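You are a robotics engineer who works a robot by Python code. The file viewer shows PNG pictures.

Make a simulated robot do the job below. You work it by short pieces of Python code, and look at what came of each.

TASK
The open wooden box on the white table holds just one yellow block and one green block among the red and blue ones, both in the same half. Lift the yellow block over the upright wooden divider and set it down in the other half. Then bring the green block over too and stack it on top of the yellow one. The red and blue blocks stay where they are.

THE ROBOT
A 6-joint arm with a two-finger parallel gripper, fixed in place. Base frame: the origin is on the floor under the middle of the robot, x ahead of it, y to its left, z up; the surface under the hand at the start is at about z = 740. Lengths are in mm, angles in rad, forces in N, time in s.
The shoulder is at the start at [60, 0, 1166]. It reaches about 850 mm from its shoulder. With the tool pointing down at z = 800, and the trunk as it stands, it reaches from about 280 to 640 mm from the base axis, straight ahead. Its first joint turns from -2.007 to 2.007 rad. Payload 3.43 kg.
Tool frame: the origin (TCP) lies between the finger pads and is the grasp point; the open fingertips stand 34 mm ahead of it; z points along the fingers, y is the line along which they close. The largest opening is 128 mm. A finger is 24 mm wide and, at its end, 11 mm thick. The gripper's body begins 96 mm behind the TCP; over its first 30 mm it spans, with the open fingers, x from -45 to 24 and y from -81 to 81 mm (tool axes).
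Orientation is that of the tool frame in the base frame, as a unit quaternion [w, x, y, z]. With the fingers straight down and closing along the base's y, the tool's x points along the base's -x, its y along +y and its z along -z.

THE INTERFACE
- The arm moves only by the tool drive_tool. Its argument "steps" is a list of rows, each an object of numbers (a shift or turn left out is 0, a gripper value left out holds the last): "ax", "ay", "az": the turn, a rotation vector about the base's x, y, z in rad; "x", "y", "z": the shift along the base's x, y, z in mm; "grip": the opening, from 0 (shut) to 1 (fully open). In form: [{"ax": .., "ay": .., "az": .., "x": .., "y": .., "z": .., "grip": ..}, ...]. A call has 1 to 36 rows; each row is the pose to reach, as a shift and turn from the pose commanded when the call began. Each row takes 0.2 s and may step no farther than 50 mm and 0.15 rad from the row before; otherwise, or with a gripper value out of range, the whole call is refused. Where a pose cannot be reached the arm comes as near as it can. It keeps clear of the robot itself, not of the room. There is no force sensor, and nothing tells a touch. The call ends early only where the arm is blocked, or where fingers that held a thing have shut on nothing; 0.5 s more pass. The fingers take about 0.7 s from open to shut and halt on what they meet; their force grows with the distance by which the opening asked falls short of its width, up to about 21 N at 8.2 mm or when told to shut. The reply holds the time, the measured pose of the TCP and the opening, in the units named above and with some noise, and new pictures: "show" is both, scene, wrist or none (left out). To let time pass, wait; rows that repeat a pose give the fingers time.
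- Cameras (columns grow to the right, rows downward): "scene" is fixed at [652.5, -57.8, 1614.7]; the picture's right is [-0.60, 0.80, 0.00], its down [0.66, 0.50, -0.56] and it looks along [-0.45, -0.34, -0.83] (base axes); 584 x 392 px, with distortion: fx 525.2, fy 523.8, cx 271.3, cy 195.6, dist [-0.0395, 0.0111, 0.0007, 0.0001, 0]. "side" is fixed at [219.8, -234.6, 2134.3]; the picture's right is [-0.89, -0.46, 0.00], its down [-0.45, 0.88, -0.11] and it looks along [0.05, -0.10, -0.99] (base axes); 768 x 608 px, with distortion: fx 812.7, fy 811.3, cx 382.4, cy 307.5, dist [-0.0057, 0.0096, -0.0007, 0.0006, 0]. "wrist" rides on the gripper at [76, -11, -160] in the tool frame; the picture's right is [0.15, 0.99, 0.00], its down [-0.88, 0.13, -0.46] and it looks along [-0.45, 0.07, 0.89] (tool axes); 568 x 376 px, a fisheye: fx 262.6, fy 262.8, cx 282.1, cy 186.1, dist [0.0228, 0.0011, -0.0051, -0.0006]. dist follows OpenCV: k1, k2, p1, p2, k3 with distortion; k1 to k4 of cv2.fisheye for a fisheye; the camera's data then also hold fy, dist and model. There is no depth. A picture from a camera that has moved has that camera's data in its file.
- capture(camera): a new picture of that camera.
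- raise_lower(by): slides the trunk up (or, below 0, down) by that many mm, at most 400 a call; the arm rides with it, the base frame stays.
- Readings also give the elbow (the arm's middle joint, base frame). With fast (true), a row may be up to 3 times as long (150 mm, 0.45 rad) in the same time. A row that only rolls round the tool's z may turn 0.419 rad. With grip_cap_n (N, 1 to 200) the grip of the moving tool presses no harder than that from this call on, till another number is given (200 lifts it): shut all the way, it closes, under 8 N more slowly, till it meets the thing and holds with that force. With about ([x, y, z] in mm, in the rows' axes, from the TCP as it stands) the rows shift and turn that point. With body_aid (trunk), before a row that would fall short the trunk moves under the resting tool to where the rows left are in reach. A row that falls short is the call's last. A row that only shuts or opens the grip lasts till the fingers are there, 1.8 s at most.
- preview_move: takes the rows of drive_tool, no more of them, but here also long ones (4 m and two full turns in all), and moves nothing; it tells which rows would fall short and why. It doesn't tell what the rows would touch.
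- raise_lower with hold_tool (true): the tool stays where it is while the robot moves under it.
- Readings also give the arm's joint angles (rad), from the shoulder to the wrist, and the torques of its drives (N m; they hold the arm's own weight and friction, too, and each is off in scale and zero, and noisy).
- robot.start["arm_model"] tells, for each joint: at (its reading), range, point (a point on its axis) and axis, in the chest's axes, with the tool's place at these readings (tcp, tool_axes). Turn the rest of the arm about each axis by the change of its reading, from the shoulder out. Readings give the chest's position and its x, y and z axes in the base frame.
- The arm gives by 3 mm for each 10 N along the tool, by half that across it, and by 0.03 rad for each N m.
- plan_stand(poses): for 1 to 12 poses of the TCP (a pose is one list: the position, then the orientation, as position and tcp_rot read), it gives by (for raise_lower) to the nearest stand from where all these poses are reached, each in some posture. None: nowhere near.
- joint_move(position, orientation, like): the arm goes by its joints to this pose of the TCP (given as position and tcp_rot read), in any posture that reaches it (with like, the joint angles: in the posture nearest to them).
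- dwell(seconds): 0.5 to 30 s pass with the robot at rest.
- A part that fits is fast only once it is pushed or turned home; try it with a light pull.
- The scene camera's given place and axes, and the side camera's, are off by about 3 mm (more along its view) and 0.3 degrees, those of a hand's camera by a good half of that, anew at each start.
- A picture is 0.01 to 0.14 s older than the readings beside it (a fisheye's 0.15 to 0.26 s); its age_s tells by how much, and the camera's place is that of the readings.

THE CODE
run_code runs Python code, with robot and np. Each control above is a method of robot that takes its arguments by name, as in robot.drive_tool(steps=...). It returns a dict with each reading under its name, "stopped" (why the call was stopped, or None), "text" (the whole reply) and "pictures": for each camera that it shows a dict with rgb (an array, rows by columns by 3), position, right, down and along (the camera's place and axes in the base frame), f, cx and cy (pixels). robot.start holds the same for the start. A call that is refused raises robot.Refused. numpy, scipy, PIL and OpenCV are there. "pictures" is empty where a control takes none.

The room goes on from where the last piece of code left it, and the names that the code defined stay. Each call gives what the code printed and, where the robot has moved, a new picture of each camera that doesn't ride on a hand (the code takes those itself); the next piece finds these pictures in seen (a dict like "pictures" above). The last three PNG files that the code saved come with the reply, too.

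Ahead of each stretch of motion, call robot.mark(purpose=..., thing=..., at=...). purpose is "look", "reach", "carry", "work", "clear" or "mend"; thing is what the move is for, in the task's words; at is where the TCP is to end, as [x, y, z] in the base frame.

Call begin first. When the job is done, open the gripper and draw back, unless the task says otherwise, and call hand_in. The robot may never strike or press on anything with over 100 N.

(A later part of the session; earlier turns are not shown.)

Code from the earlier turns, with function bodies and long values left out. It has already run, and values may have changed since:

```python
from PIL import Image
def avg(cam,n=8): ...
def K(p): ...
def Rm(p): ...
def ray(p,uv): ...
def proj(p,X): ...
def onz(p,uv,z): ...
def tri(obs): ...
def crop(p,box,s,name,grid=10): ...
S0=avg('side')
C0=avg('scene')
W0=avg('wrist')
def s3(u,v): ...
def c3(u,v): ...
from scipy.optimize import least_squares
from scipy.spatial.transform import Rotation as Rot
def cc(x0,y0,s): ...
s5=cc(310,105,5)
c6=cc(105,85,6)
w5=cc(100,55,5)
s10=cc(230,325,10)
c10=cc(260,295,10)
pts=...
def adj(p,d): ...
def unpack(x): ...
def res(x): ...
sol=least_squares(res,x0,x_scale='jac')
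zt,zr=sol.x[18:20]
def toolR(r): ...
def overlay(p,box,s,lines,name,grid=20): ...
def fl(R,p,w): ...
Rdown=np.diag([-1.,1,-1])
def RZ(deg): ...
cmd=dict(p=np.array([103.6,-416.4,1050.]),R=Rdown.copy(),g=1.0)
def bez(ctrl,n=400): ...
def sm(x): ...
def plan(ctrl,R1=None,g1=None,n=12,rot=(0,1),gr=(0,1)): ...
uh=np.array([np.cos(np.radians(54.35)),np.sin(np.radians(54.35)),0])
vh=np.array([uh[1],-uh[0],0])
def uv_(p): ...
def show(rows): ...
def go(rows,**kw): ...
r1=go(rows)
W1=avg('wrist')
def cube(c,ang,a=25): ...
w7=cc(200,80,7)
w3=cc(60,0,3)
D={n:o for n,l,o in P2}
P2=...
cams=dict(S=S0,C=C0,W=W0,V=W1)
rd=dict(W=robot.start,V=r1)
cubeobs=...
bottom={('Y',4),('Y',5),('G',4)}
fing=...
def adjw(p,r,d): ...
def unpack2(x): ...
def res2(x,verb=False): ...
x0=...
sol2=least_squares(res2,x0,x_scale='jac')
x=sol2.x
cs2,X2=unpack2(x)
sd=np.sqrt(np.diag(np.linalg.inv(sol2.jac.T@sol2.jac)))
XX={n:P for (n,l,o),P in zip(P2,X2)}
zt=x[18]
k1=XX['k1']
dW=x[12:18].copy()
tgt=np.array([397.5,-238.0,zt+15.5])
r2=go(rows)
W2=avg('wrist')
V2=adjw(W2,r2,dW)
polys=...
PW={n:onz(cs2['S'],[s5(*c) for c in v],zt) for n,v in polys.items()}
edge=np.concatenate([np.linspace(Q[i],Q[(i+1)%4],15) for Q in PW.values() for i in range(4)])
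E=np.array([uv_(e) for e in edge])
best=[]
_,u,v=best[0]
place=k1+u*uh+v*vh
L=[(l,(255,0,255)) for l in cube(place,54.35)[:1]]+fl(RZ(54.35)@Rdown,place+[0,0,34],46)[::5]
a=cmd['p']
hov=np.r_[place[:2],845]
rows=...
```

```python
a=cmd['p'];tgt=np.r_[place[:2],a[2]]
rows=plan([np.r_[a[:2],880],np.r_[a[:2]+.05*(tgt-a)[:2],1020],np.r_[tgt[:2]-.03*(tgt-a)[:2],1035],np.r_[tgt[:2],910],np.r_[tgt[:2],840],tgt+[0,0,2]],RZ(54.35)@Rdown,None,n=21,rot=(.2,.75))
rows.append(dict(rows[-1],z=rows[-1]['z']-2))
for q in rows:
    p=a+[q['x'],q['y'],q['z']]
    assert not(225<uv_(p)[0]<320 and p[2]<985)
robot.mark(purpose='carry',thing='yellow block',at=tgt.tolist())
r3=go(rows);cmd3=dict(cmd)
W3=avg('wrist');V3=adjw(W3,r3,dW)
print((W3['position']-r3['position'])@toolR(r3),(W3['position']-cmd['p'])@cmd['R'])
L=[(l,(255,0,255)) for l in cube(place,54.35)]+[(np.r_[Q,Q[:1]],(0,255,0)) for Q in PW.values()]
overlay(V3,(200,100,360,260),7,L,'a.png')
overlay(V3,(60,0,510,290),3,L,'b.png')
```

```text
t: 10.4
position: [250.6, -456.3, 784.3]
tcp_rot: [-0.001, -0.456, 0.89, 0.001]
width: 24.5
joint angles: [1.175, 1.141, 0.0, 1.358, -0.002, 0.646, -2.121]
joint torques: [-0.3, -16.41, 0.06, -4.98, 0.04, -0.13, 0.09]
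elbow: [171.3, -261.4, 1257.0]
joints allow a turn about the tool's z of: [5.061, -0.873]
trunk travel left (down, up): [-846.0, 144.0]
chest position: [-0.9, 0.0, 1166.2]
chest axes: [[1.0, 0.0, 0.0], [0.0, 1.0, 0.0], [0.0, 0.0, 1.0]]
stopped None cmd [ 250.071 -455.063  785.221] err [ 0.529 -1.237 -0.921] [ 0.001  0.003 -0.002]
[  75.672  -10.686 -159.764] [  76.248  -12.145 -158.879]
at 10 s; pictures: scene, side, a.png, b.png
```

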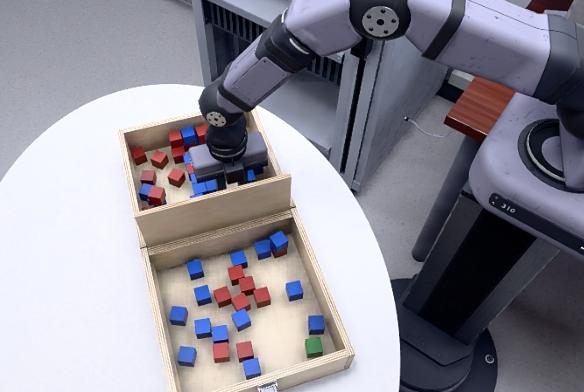

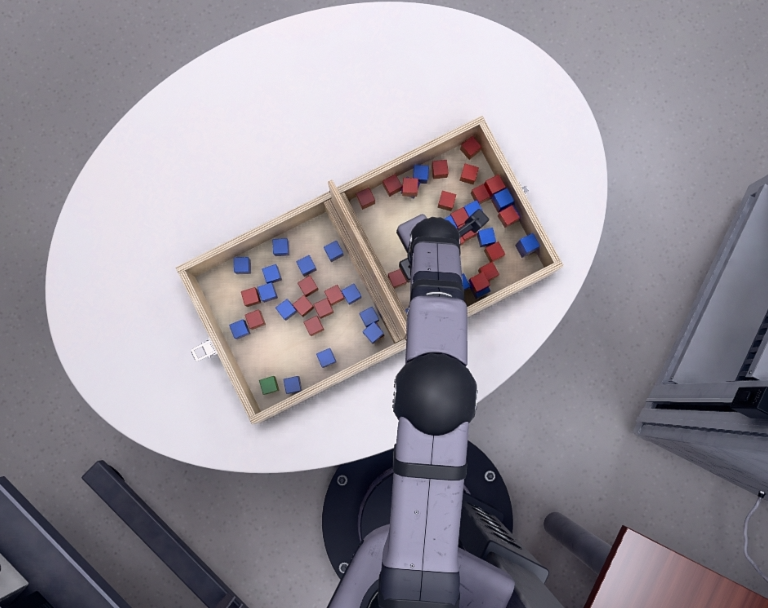

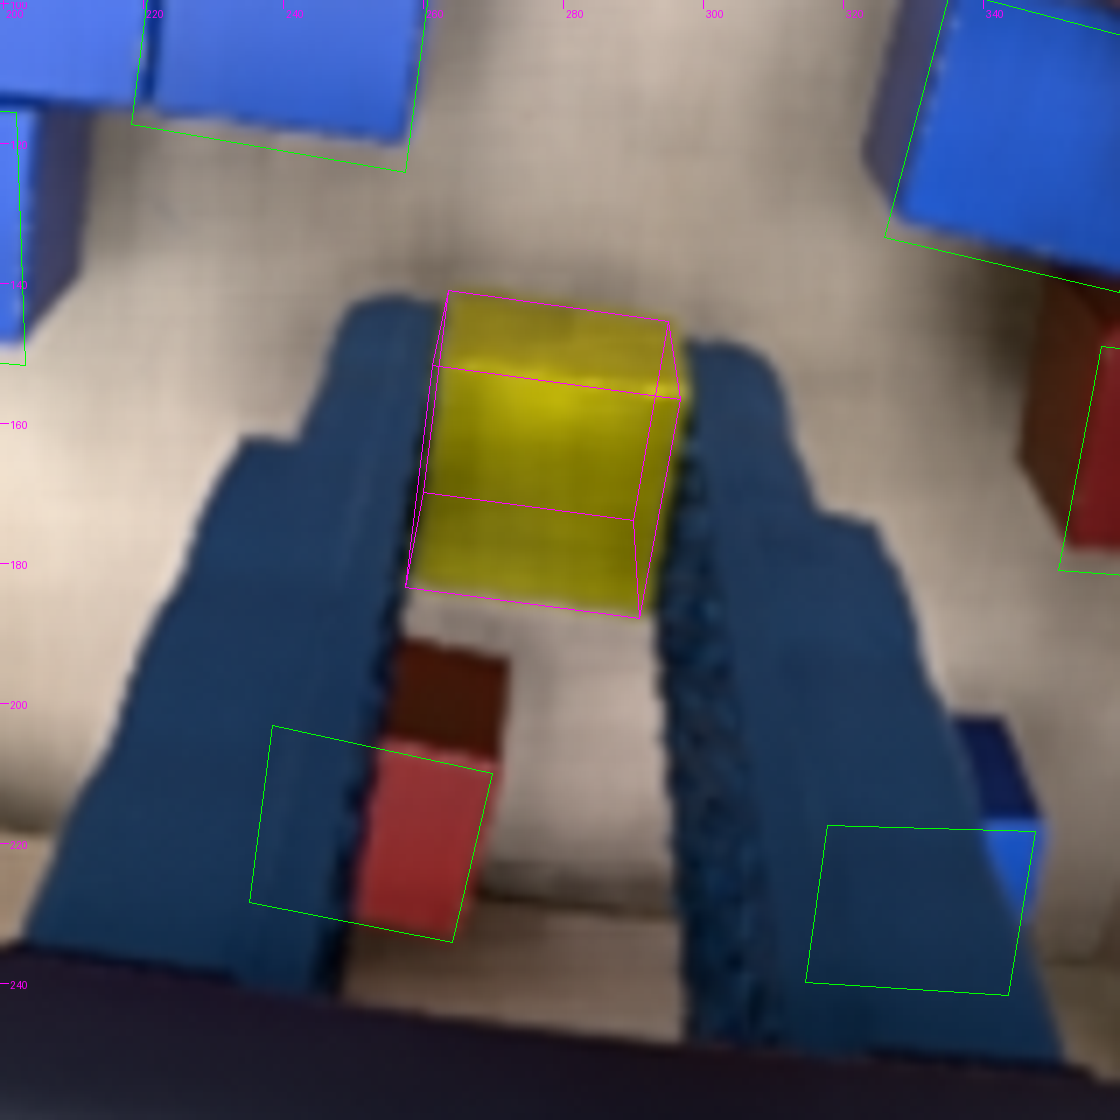

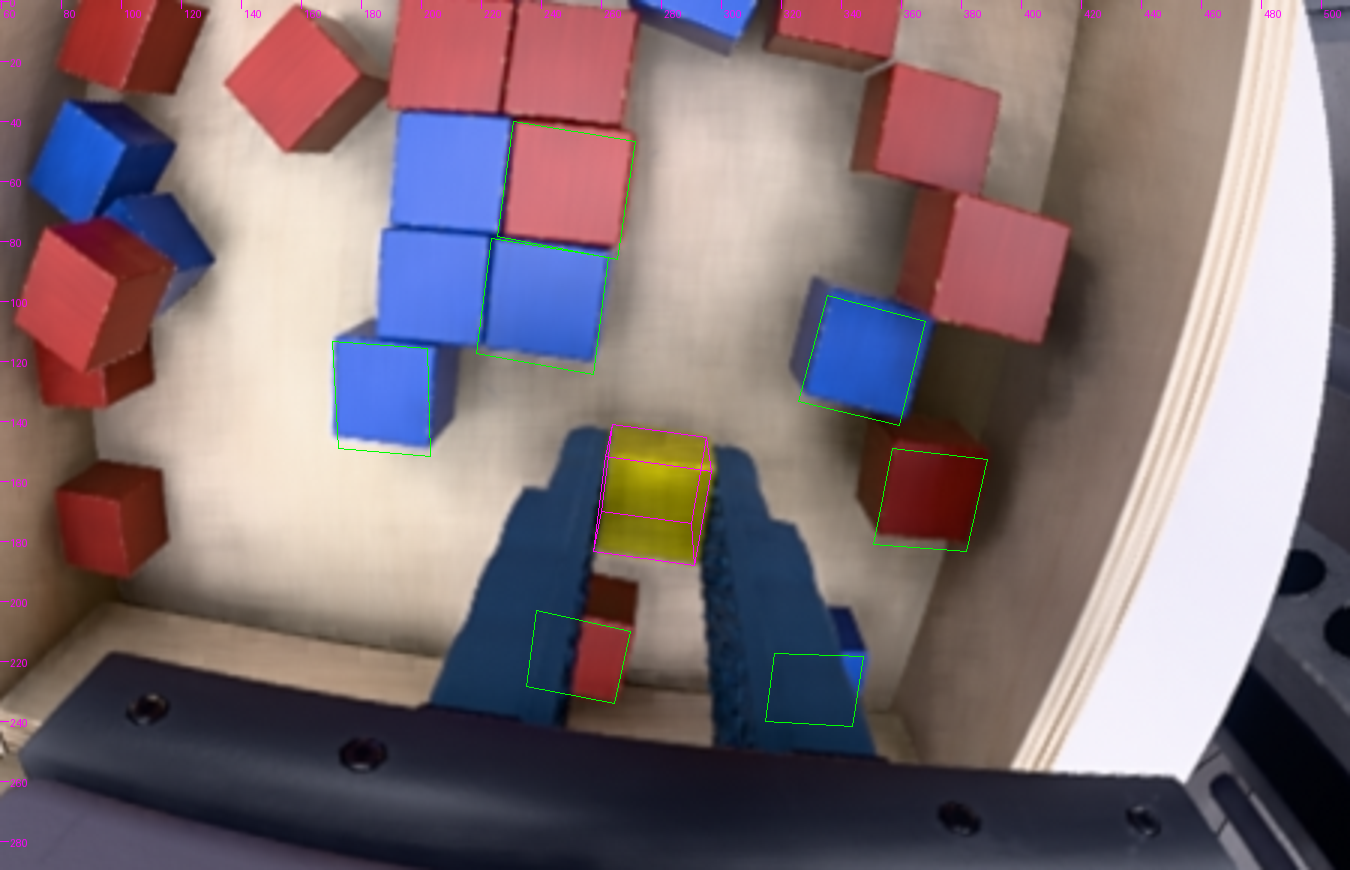

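```python
T=dict(W3);R=toolR(r3)
for k in('right','down','along'): T[k]=np.mean([W[k]@toolR(r) for W,r in((W0,robot.start),(W1,r1),(W2,r2),(W3,r3))],0)
T['position']=np.array([75.6,-9.0,-158.3]);T=adj(T,np.r_[0,0,0,dW[3:]])
w7b=cc(200,100,7)
for xx in(12,8):
  for c in [(443,300),(350,310),(300,440),(243,437),(185,570),(120,720),(22,940),(685,343),(770,358),(818,510),(877,524),(930,660),(1000,850),(1063,1060)]:
    d=ray(T,w7b(*c))[0];print(xx,c,(T['position']+d*(xx-T['position'][0])/d[0]).round(1))
# held block in tool frame
def heldfit(cn):
    def f(x):
        Q=np.array([[12.5,-12.5,0],[12.5,12.5,0],[-12.5,12.5,0],[-12.5,-12.5,0],[12.5,-12.5,25],[12.5,12.5,25]])+x
        return (proj(T,Q)-np.array([w7b(*c) for c in cn])).ravel()
    s=least_squares(f,[0,0,15.]);return s.x,s.fun
print(heldfit([(440,358),(692,390),(654,614),(411,585),(451,288),(677,317)]))
```

```text
12 (443, 300) [ 12.  -14.5  36. ]
12 (350, 310) [ 12.  -24.   28.4]
12 (300, 440) [ 12.  -24.3  -8.6]
12 (243, 437) [ 12.  -29.2  -9.6]
12 (185, 570) [ 12.  -29.3 -36.1]
12 (120, 720) [ 12.  -29.4 -58.2]
12 (22, 940) [ 12.  -29.9 -81.6]
12 (685, 343) [12.  12.5 32.9]
12 (770, 358) [12.  21.9 32.1]
12 (818, 510) [12.  22.4 -8.4]
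12 (877, 524) [12.  27.7 -9.6]
12 (930, 660) [ 12.   28.2 -34.7]
12 (1000, 850) [ 12.   28.6 -60.4]
12 (1063, 1060) [ 12.   28.3 -81.5]
8 (443, 300) [  8.  -14.9  48.3]
8 (350, 310) [  8.  -25.   40.2]
8 (300, 440) [  8.  -25.2   0.8]
8 (243, 437) [  8.  -30.5  -0.2]
8 (185, 570) [  8.  -30.6 -28.4]
8 (120, 720) [  8.  -30.7 -51.9]
8 (22, 940) [  8.  -31.2 -76.8]
8 (685, 343) [ 8.  13.8 45. ]
8 (770, 358) [ 8.  23.9 44.1]
8 (818, 510) [ 8.  24.4  1.1]
8 (877, 524) [ 8.  30.  -0.3]
8 (930, 660) [  8.   30.6 -26.9]
8 (1000, 850) [  8.   31.  -54.3]
8 (1063, 1060) [  8.   30.6 -76.6]
(array([ 1.342, -0.92 , 11.884]), array([-0.038,  0.115, -0.146,  0.562, -0.658,  0.282,  0.094, -0.096,  0.628, -0.663,  0.172, -0.299]))
at 10 s; pictures: none, as the robot has not moved
```

```python
T['position']=np.array([75.6,-8.1,-158.3])
G=np.array([396.6,-167.4,zt]);ga=43.9;lean=4.
def gpose(G,ga,lean,up=0):
    R=Rot.from_rotvec(np.radians(lean)*RZ(ga)[:,0]).as_matrix()@RZ(ga)@Rdown
    return G-[0,0,9.5]-R[:,2]*(25+up),R
gp,Rg=gpose(G,ga,lean);hv,_=gpose(G,ga,lean,42);hv2,_=gpose(G,ga,lean,130);hv3,_=gpose(G,ga,lean,240)
assert uv_(hv)[1]>uv_(gp)[1]
print(gp,uv_(G),uv_(gp),uv_(hv))
a=cmd['p']
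rows=plan([np.r_[a[:2],890],np.r_[a[:2]+.03*(hv-a)[:2],1030],hv3-15*uh,hv2,hv],Rg,None,n=21,rot=(.3,.8))
show(rows);pv=robot.preview_move(steps=rows)['text'];print(pv)
assert 'every row' in pv
for q in rows:
    p=a+[q['x'],q['y'],q['z']]
    assert not(230<uv_(p)[0]<320 and p[2]<980)
robot.mark(purpose='clear',thing='yellow block',at=cmd['p'].tolist())
r4=go([dict(grip=35/128)])
W4=avg('wrist');crop(W4,(200,100,360,260),7,'c.png',20)
assert r4['width']>32
robot.mark(purpose='reach',thing='green block',at=gp.tolist())
r5=go(rows);cmd5=dict(cmd)
W5=avg('wrist');S5=avg('side');C5=avg('scene')
def camat(p,R):
    q=dict(T);q['position']=p+R@T['position']
    for k in('right','down','along'): q[k]=R@T[k]
    return q
V5=camat(cmd['p'],toolR(r5));V5['rgb']=W5['rgb']
L=[(l,(255,0,255)) for l in cube(G,ga)]+[(np.linspace(XX['k3'],XX['k3']-100*uh,10),(0,255,0))]
overlay(V5,(200,80,380,240),7,L+fl(toolR(r5),cmd['p'],r5['width'])[::5],'a.png')
crop(W5,(200,80,380,240),7,'b.png',20)
```

```text
[ 397.809 -168.657  785.16 ] [508.155  36.409] [507.839  38.124] [507.307  41.005]
[ 250. -455.  789.] uv [189.  85.] step 4.1 0.0 None
[ 250. -455.  801.] uv [189.  85.] step 11.9 0.0 None
[ 250. -455.  820.] uv [189.  85.] step 18.8 0.0 None
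[ 251. -454.  845.] uv [190.  85.] step 24.9 0.0 None
[ 251. -453.  875.] uv [192.  85.] step 30.1 0.0 None
[ 254. -449.  909.] uv [196.  84.] step 34.6 0.0 None
[ 259. -440.  946.] uv [207.  83.] step 38.2 0.002 None
[ 270. -421.  980.] uv [228.  81.] step 40.9 0.011 None
[ 287. -390. 1004.] uv [264.  77.] step 42.8 0.018 None
[ 309. -353. 1016.] uv [306.  73.] step 44.2 0.024 None
[ 331. -314. 1019.] uv [351.  68.] step 44.7 0.027 None
[ 352. -276. 1015.] uv [394.  64.] step 44.3 0.028 None
[ 372. -240. 1003.] uv [435.  59.] step 43.1 0.027 None
[ 388. -209.  981.] uv [469.  54.] step 40.9 0.024 None
[ 398. -190.  949.] uv [490.  50.] step 38.0 0.019 None
[ 401. -180.  916.] uv [500.  47.] step 34.5 0.012 None
[ 402. -175.  886.] uv [505.  45.] step 30.1 0.003 None
[ 401. -173.  862.] uv [506.  43.] step 24.9 0.0 None
[ 401. -172.  843.] uv [507.  42.] step 18.8 0.0 None
[ 400. -171.  831.] uv [507.  41.] step 11.9 0.0 None
[ 400. -171.  827.] uv [507.  41.] step 4.1 0.0 None
every row is in reach
t: 11.0
position: [250.6, -456.3, 784.4]
tcp_rot: [0.0, -0.456, 0.89, 0.0]
width: 35.4
joint angles: [1.175, 1.141, 0.0, 1.358, -0.002, 0.646, -2.121]
joint torques: [-0.21, -16.03, -0.09, -4.83, 0.04, 0.02, 0.05]
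elbow: [171.3, -261.4, 1257.0]
joints allow a turn about the tool's z of: [5.061, -0.873]
trunk travel left (down, up): [-846.0, 144.0]
chest position: [-0.9, 0.0, 1166.2]
chest axes: [[1.0, 0.0, 0.0], [0.0, 1.0, 0.0], [0.0, 0.0, 1.0]]
stopped None cmd [ 250.071 -455.063  785.221] err [ 0.529 -1.237 -0.821] [ 0.     0.    -0.002]
t: 15.6
position: [400.6, -171.0, 826.2]
tcp_rot: [-0.015, -0.373, 0.927, 0.031]
width: 35.4
joint angles: [0.48, 0.833, 0.0, 1.892, 0.042, 0.483, -1.281]
joint torques: [-0.45, -13.14, -0.19, -3.69, 0.05, 0.0, 0.03]
elbow: [277.9, -111.9, 1340.7]
joints allow a turn about the tool's z of: [4.189, -1.745]
trunk travel left (down, up): [-846.0, 144.0]
chest position: [-0.8, -0.1, 1166.2]
chest axes: [[1.0, 0.0, -0.0001], [0.0, 1.0, 0.0001], [0.0001, -0.0001, 1.0]]
stopped None cmd [ 399.841 -170.768  827.057] err [ 0.759 -0.232 -0.857] [-0.004  0.003 -0.001]
at 16 s; pictures: scene, side, c.png, a.png, b.png
```

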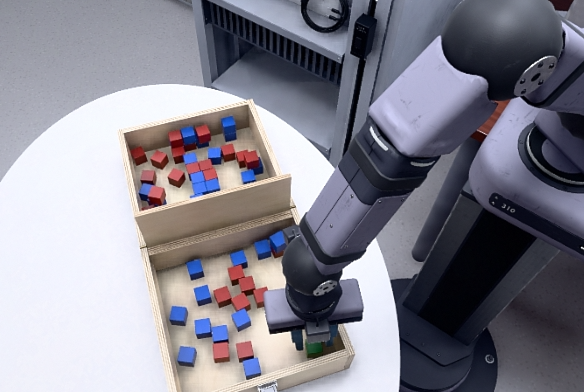

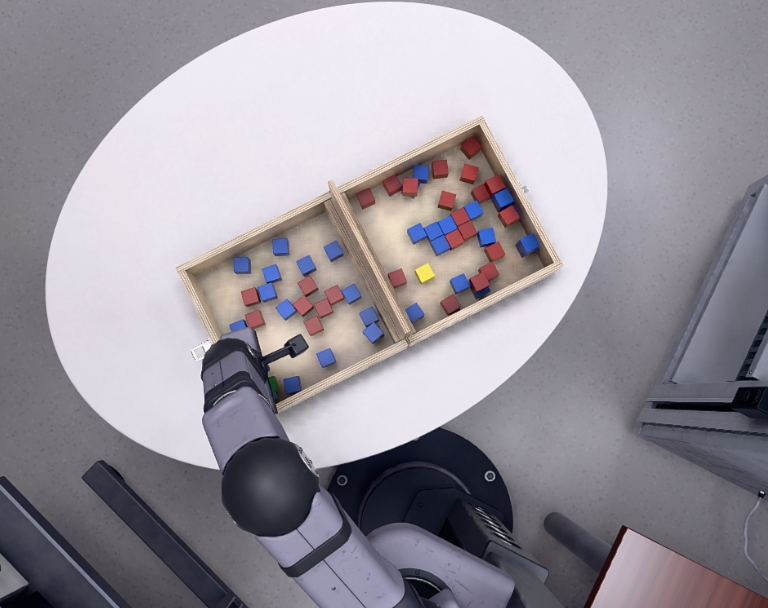

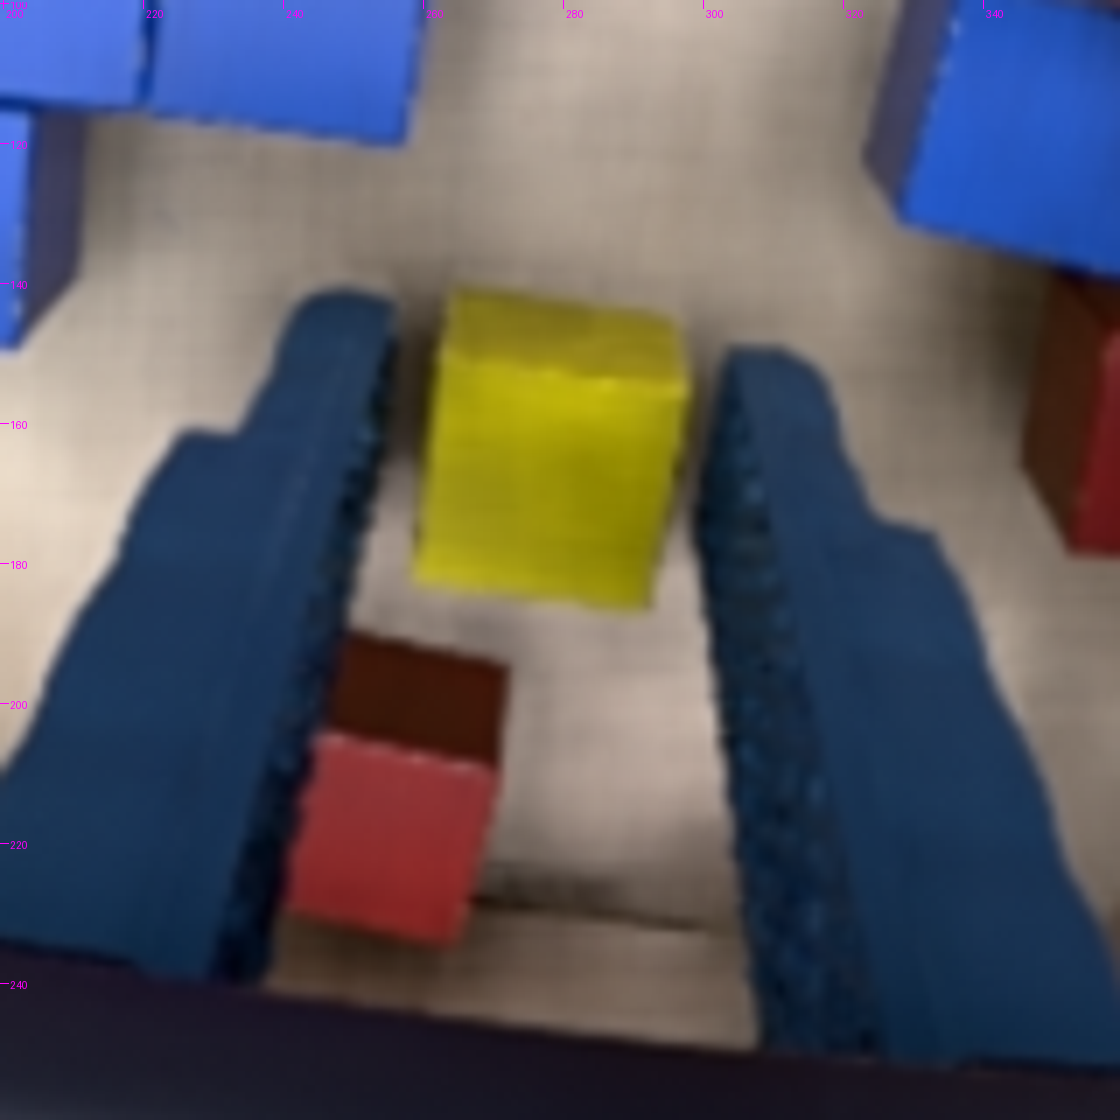

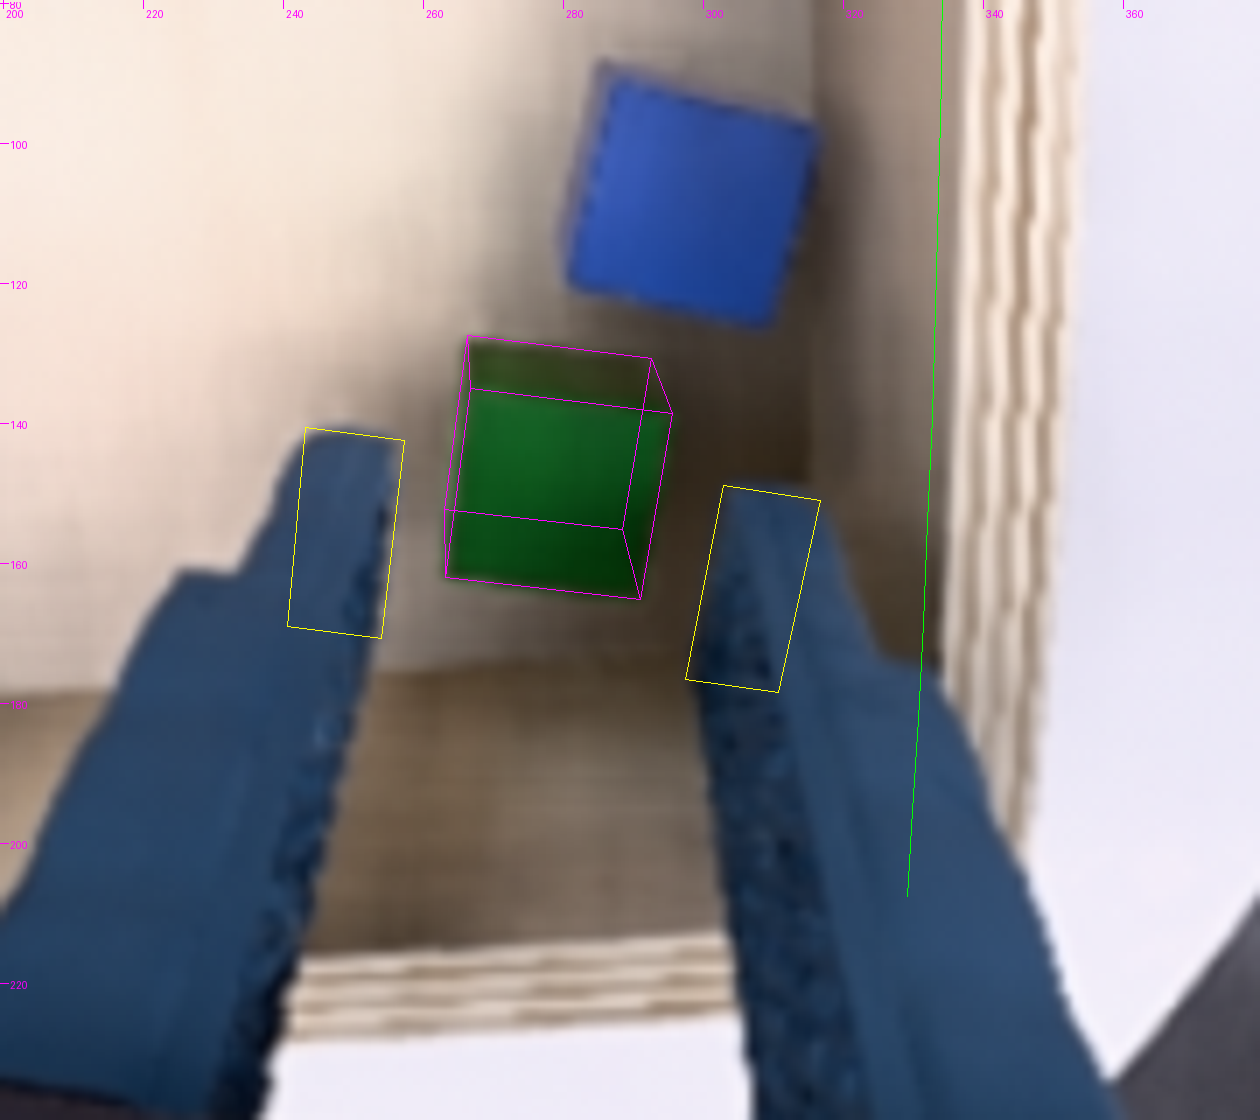

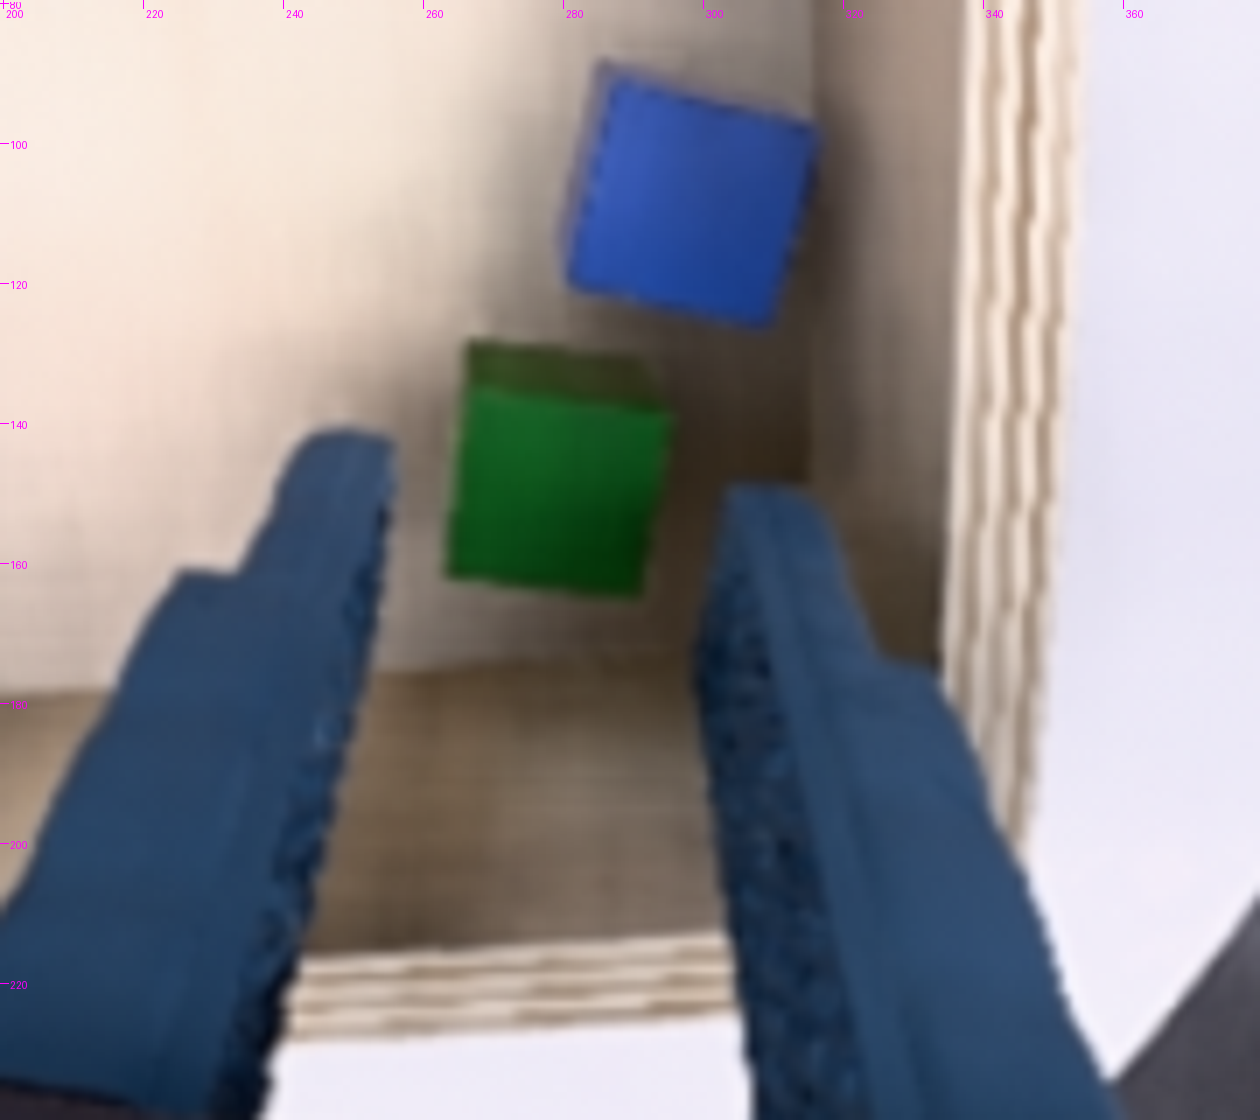

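```python
robot.mark(purpose='reach',thing='green block',at=gp.tolist())
rows=plan([gp],None,None,n=5)
rows.append(dict(rows[-1],grip=0.0))
r6=go(rows);cmd6=dict(cmd)
W6=avg('wrist');C6=avg('scene')
crop(W6,(200,100,360,260),7,'a.png',20)
overlay(dict(cs2['S'],rgb=S5['rgb']),(385,235,465,315),10,[(l,(255,0,255)) for l in cube(place,54.35)[:1]],'b.png')
crop(C6,(260,295,360,392),8,'c.png',20)
```

```text
t: 17.5
position: [398.1, -168.6, 785.0]
tcp_rot: [-0.015, -0.373, 0.927, 0.031]
width: 24.5
joint angles: [0.475, 0.948, 0.0, 1.859, 0.051, 0.401, -1.286]
joint torques: [-0.44, -13.48, -0.42, -3.09, 0.06, 0.17, 0.05]
elbow: [291.9, -120.9, 1309.8]
joints allow a turn about the tool's z of: [4.189, -1.745]
trunk travel left (down, up): [-846.0, 144.0]
chest position: [-0.9, 0.0, 1166.2]
chest axes: [[1.0, 0.0, 0.0], [0.0, 1.0, 0.0], [0.0, 0.0, 1.0]]
stopped None cmd [ 397.809 -168.657  785.16 ] err [ 0.291  0.057 -0.16 ] [-0.004  0.003 -0.001]
at 18 s; pictures: scene, side, a.png, b.png, c.png
```

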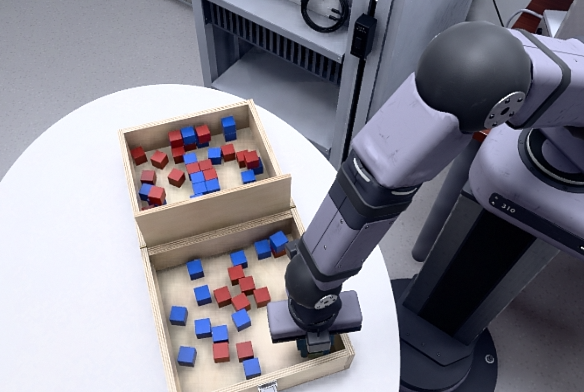

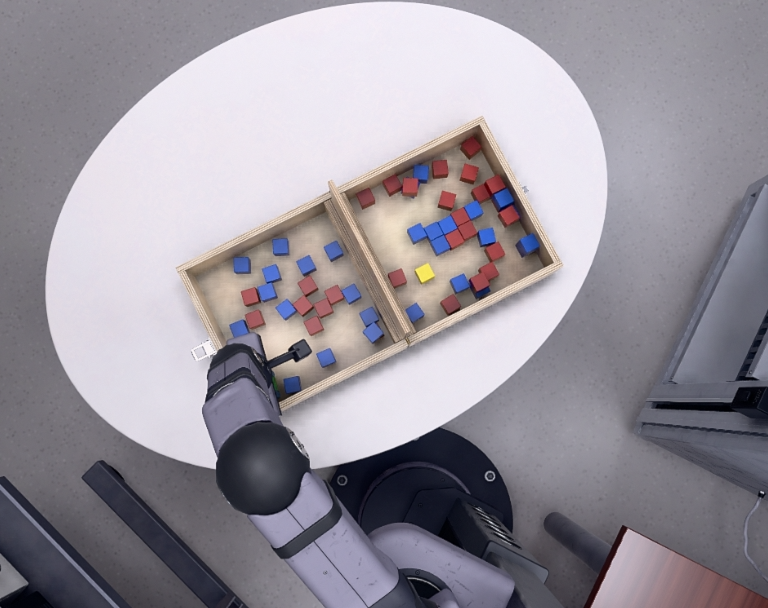

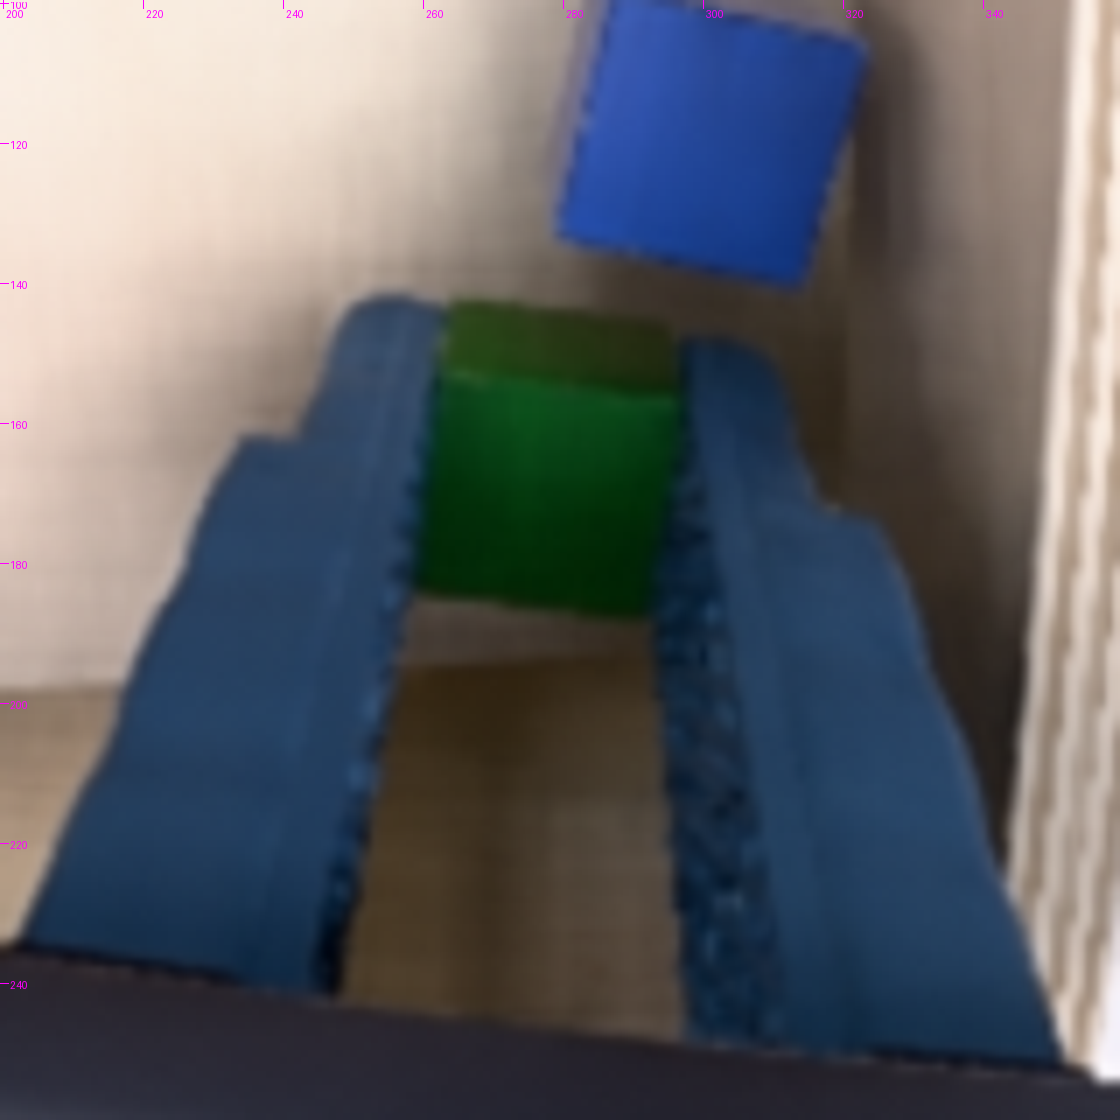

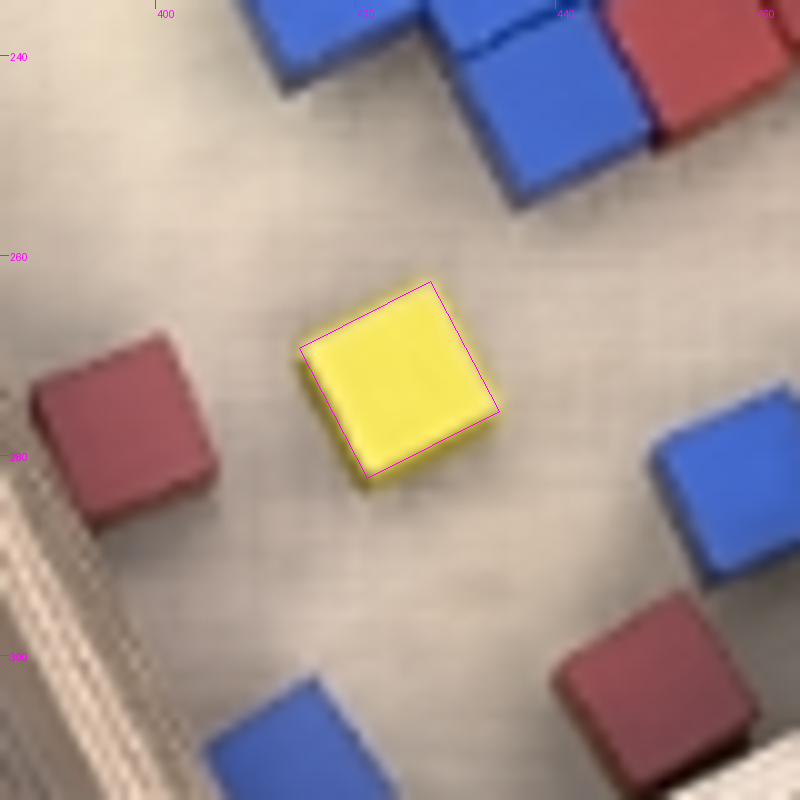

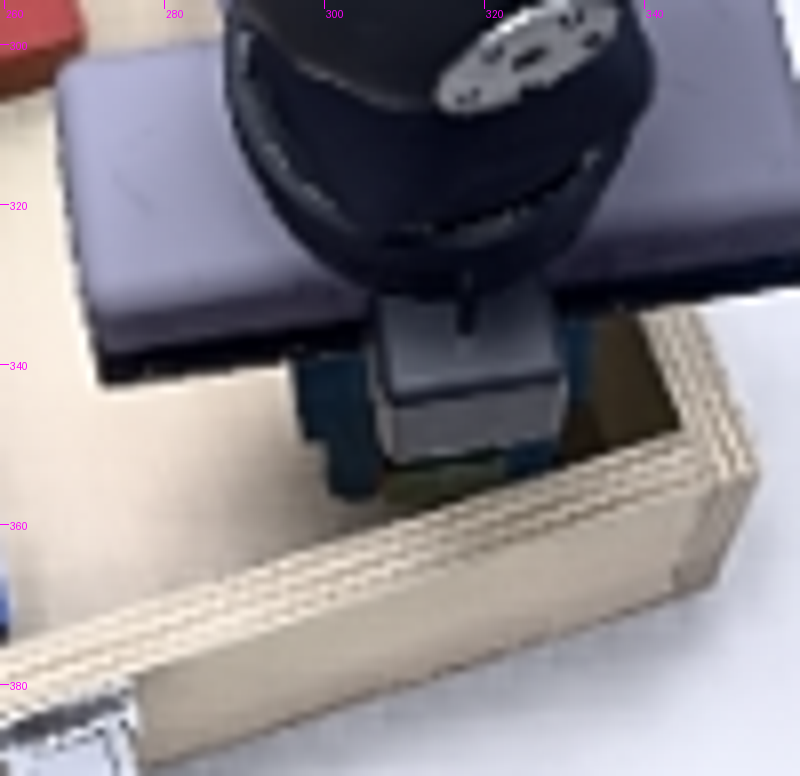

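```python
a=cmd['p'];Rp=RZ(54.35)@Rdown
tgt=cmd3['p']+0.6*Rp[:,0]+[0,0,24.4]
rows=plan([gpose(G,ga,lean,60)[0],gpose(G,ga,lean,130)[0],hv3-15*uh,np.r_[tgt[:2]+.03*(a-tgt)[:2],1045],np.r_[tgt[:2],920],np.r_[tgt[:2],860],tgt+[0,0,3]],Rp,None,n=23,rot=(.22,.72))
z=rows[-1]['z'];rows+=[dict(rows[-1],z=z-2),dict(rows[-1],z=z-3)]
show(rows);pv=robot.preview_move(steps=rows)['text'];print(pv)
assert 'every row' in pv
for q in rows:
    p=a+[q['x'],q['y'],q['z']]
    assert not(230<uv_(p)[0]<320 and p[2]<985)
robot.mark(purpose='carry',thing='green block',at=tgt.tolist())
r7=go(rows)
W7=avg('wrist');V7=camat(cmd['p'],toolR(r7));V7['rgb']=W7['rgb']
crop(W7,(200,100,360,260),7,'a.png',20)
overlay(V7,(240,120,320,200),12,[(l,(255,0,255)) for l in cube(place,54.35)]+[(l,(0,255,255)) for l in cube(place+[0,0,25],54.35)[:1]],'b.png')
```

```text
[ 398. -169.  789.] uv [508.  38.] step 3.8 0.0 None
[ 399. -169.  800.] uv [508.  39.] step 10.9 0.0 None
[ 399. -170.  817.] uv [507.  40.] step 17.3 0.0 None
[ 400. -172.  840.] uv [507.  42.] step 23.1 0.0 None
[ 402. -173.  868.] uv [506.  44.] step 28.1 0.0 None
[ 402. -176.  901.] uv [505.  46.] step 32.5 0.004 None
[ 403. -180.  936.] uv [501.  49.] step 36.2 0.011 None
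[ 398. -192.  973.] uv [489.  52.] step 39.0 0.017 None
[ 384. -218. 1002.] uv [460.  56.] step 41.2 0.021 None
[ 365. -254. 1018.] uv [420.  61.] step 43.2 0.024 None
[ 344. -291. 1027.] uv [376.  66.] step 44.3 0.025 None
[ 321. -330. 1030.] uv [332.  70.] step 44.7 0.025 None
[ 299. -369. 1029.] uv [288.  75.] step 44.3 0.023 None
[ 278. -405. 1021.] uv [246.  79.] step 43.3 0.02 None
[ 261. -436.  999.] uv [211.  82.] step 41.2 0.015 None
[ 252. -450.  964.] uv [194.  84.] step 38.9 0.008 None
[ 251. -454.  928.] uv [190.  85.] step 36.2 0.001 None
[ 250. -455.  896.] uv [189.  85.] step 32.5 0.0 None
[ 250. -455.  868.] uv [189.  85.] step 28.1 0.0 None
[ 250. -456.  845.] uv [188.  85.] step 23.1 0.0 None
[ 250. -456.  827.] uv [188.  85.] step 17.3 0.0 None
[ 250. -456.  816.] uv [188.  85.] step 10.9 0.0 None
[ 250. -456.  813.] uv [188.  85.] step 3.8 0.0 None
[ 250. -456.  811.] uv [188.  85.] step 2.0 0.0 None
[ 250. -456.  810.] uv [188.  85.] step 1.0 0.0 None
every row is in reach
t: 22.7
position: [250.1, -456.3, 810.2]
tcp_rot: [0.0, -0.457, 0.89, 0.002]
width: 24.3
joint angles: [1.176, 1.079, 0.0, 1.388, 0.002, 0.679, -2.126]
joint torques: [-0.28, -16.7, -0.23, -5.15, 0.01, -0.01, 0.1]
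elbow: [168.3, -254.1, 1271.7]
joints allow a turn about the tool's z of: [5.061, -0.873]
trunk travel left (down, up): [-846.0, 144.0]
chest position: [-0.9, 0.0, 1166.2]
chest axes: [[1.0, 0.0, 0.0], [0.0, 1.0, 0.0], [0.0, 0.0, 1.0]]
stopped None cmd [ 249.721 -455.551  809.621] err [ 0.379 -0.749  0.579] [0.004 0.002 0.   ]
at 23 s; pictures: scene, side, a.png, b.png
```

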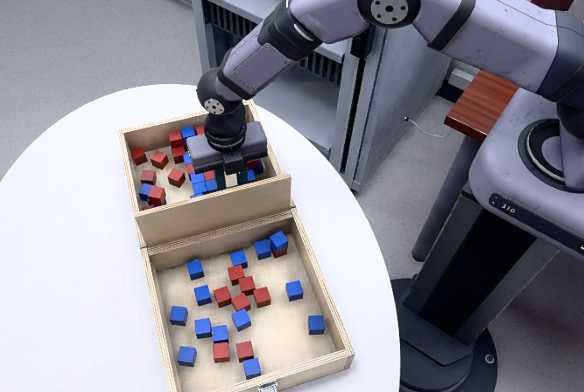

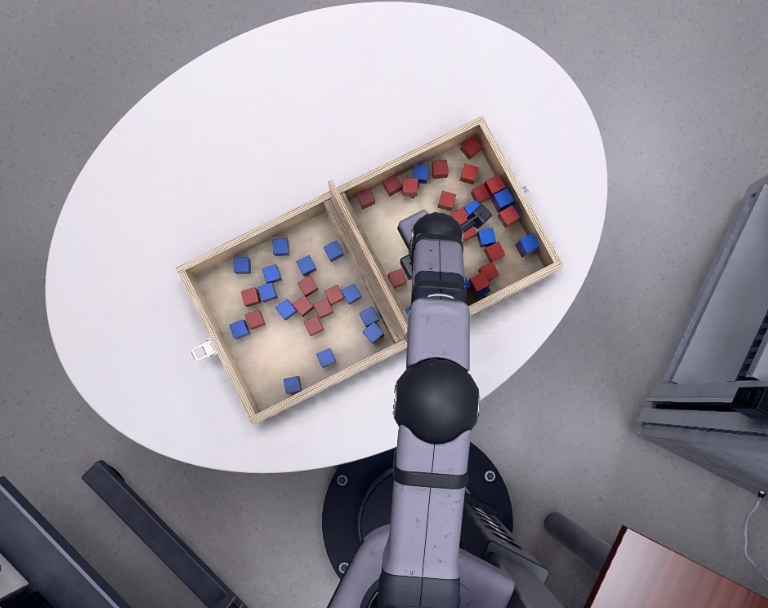

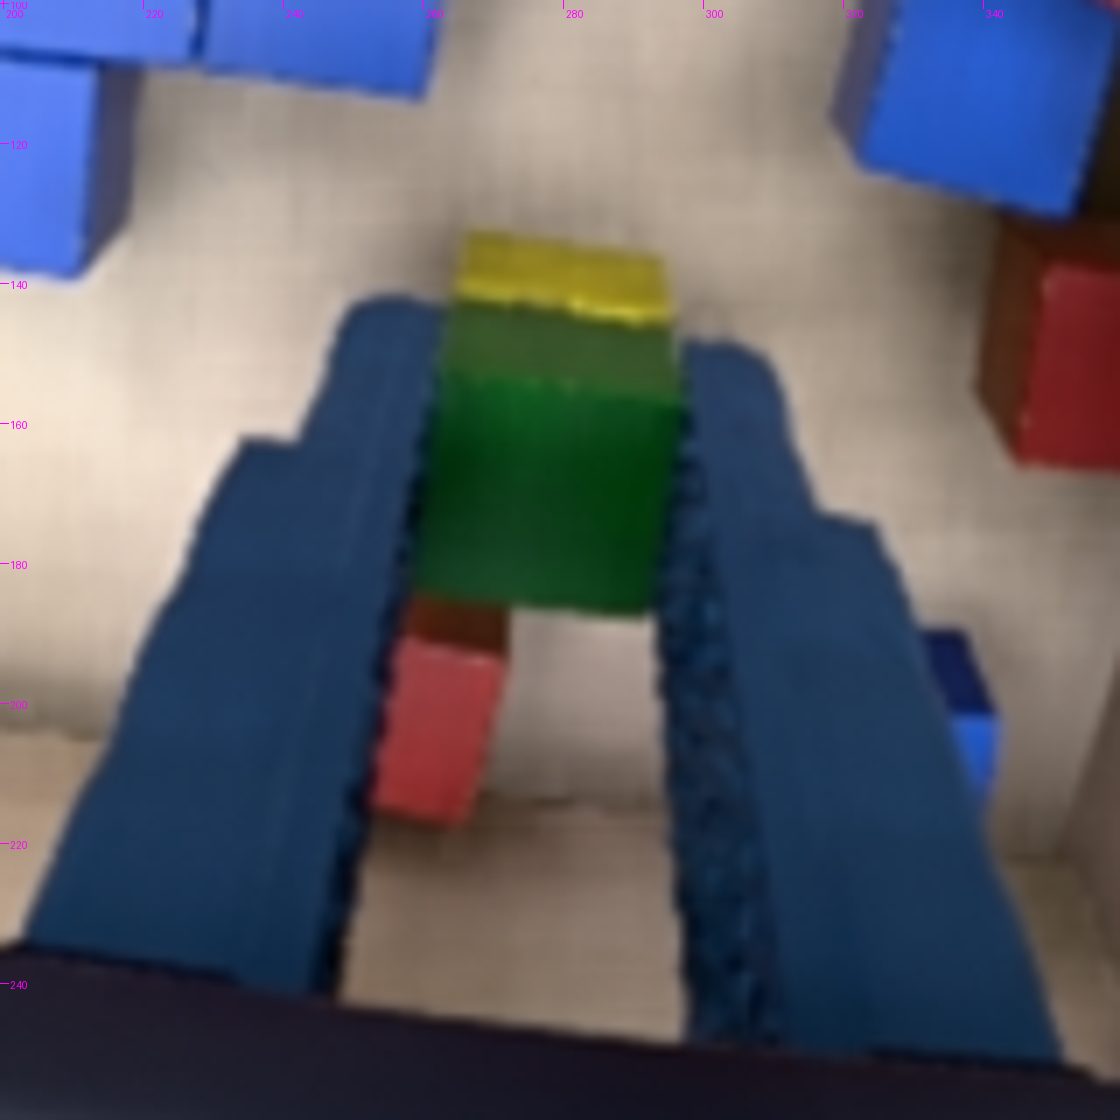

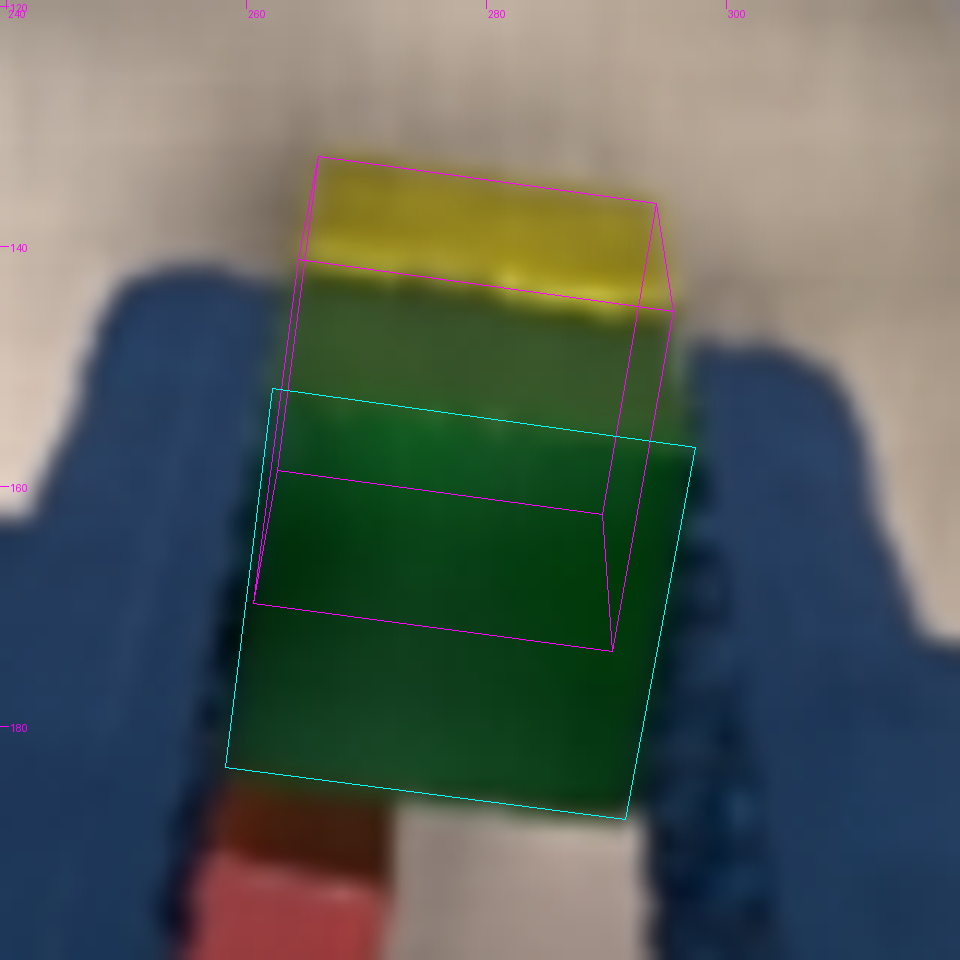

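```python
a=cmd['p'];end=np.array([165,-465,1010.])
robot.mark(purpose='clear',thing='green block',at=end.tolist())
rows=[dict(grip=46/128)]+plan([np.r_[a[:2],900],np.r_[a[:2],985],end],None,None,n=10)
r8=go(rows)
W8=avg('wrist');S8=avg('side');C8=avg('scene')
crop(W8,(130,40,400,260),5,'a.png',20)
A=crop(S0,(170,110,570,430),2,None,0);B=crop(S8,(170,110,570,430),2,None,0)
im=Image.new('RGB',(1600,640));im.paste(A,(0,0));im.paste(B,(800,0));im.save('b.png')
overlay(dict(cs2['C'],rgb=C8['rgb']),(180,140,290,230),9,[(l,(255,0,255)) for l in cube(place+[0,0,25],54.35)[:1]],'c.png')
```

```text
t: 25.6
position: [164.4, -464.5, 1009.4]
tcp_rot: [0.0, -0.457, 0.889, 0.0]
width: 46.5
joint angles: [1.349, 0.613, 0.0, 1.503, 0.002, 1.026, -2.299]
joint torques: [-0.4, -13.3, -0.12, -6.22, -0.07, -0.08, 0.11]
elbow: [104.4, -191.8, 1387.4]
joints allow a turn about the tool's z of: [5.236, -0.698]
trunk travel left (down, up): [-846.0, 144.0]
chest position: [-0.9, -0.1, 1166.2]
chest axes: [[1.0, 0.0, 0.0], [0.0, 1.0, 0.0001], [0.0, -0.0001, 1.0]]
stopped None cmd [ 165. -465. 1010.] err [-0.6  0.5 -0.6] [-0.    -0.     0.001]
at 26 s; pictures: scene, side, a.png, b.png, c.png
```

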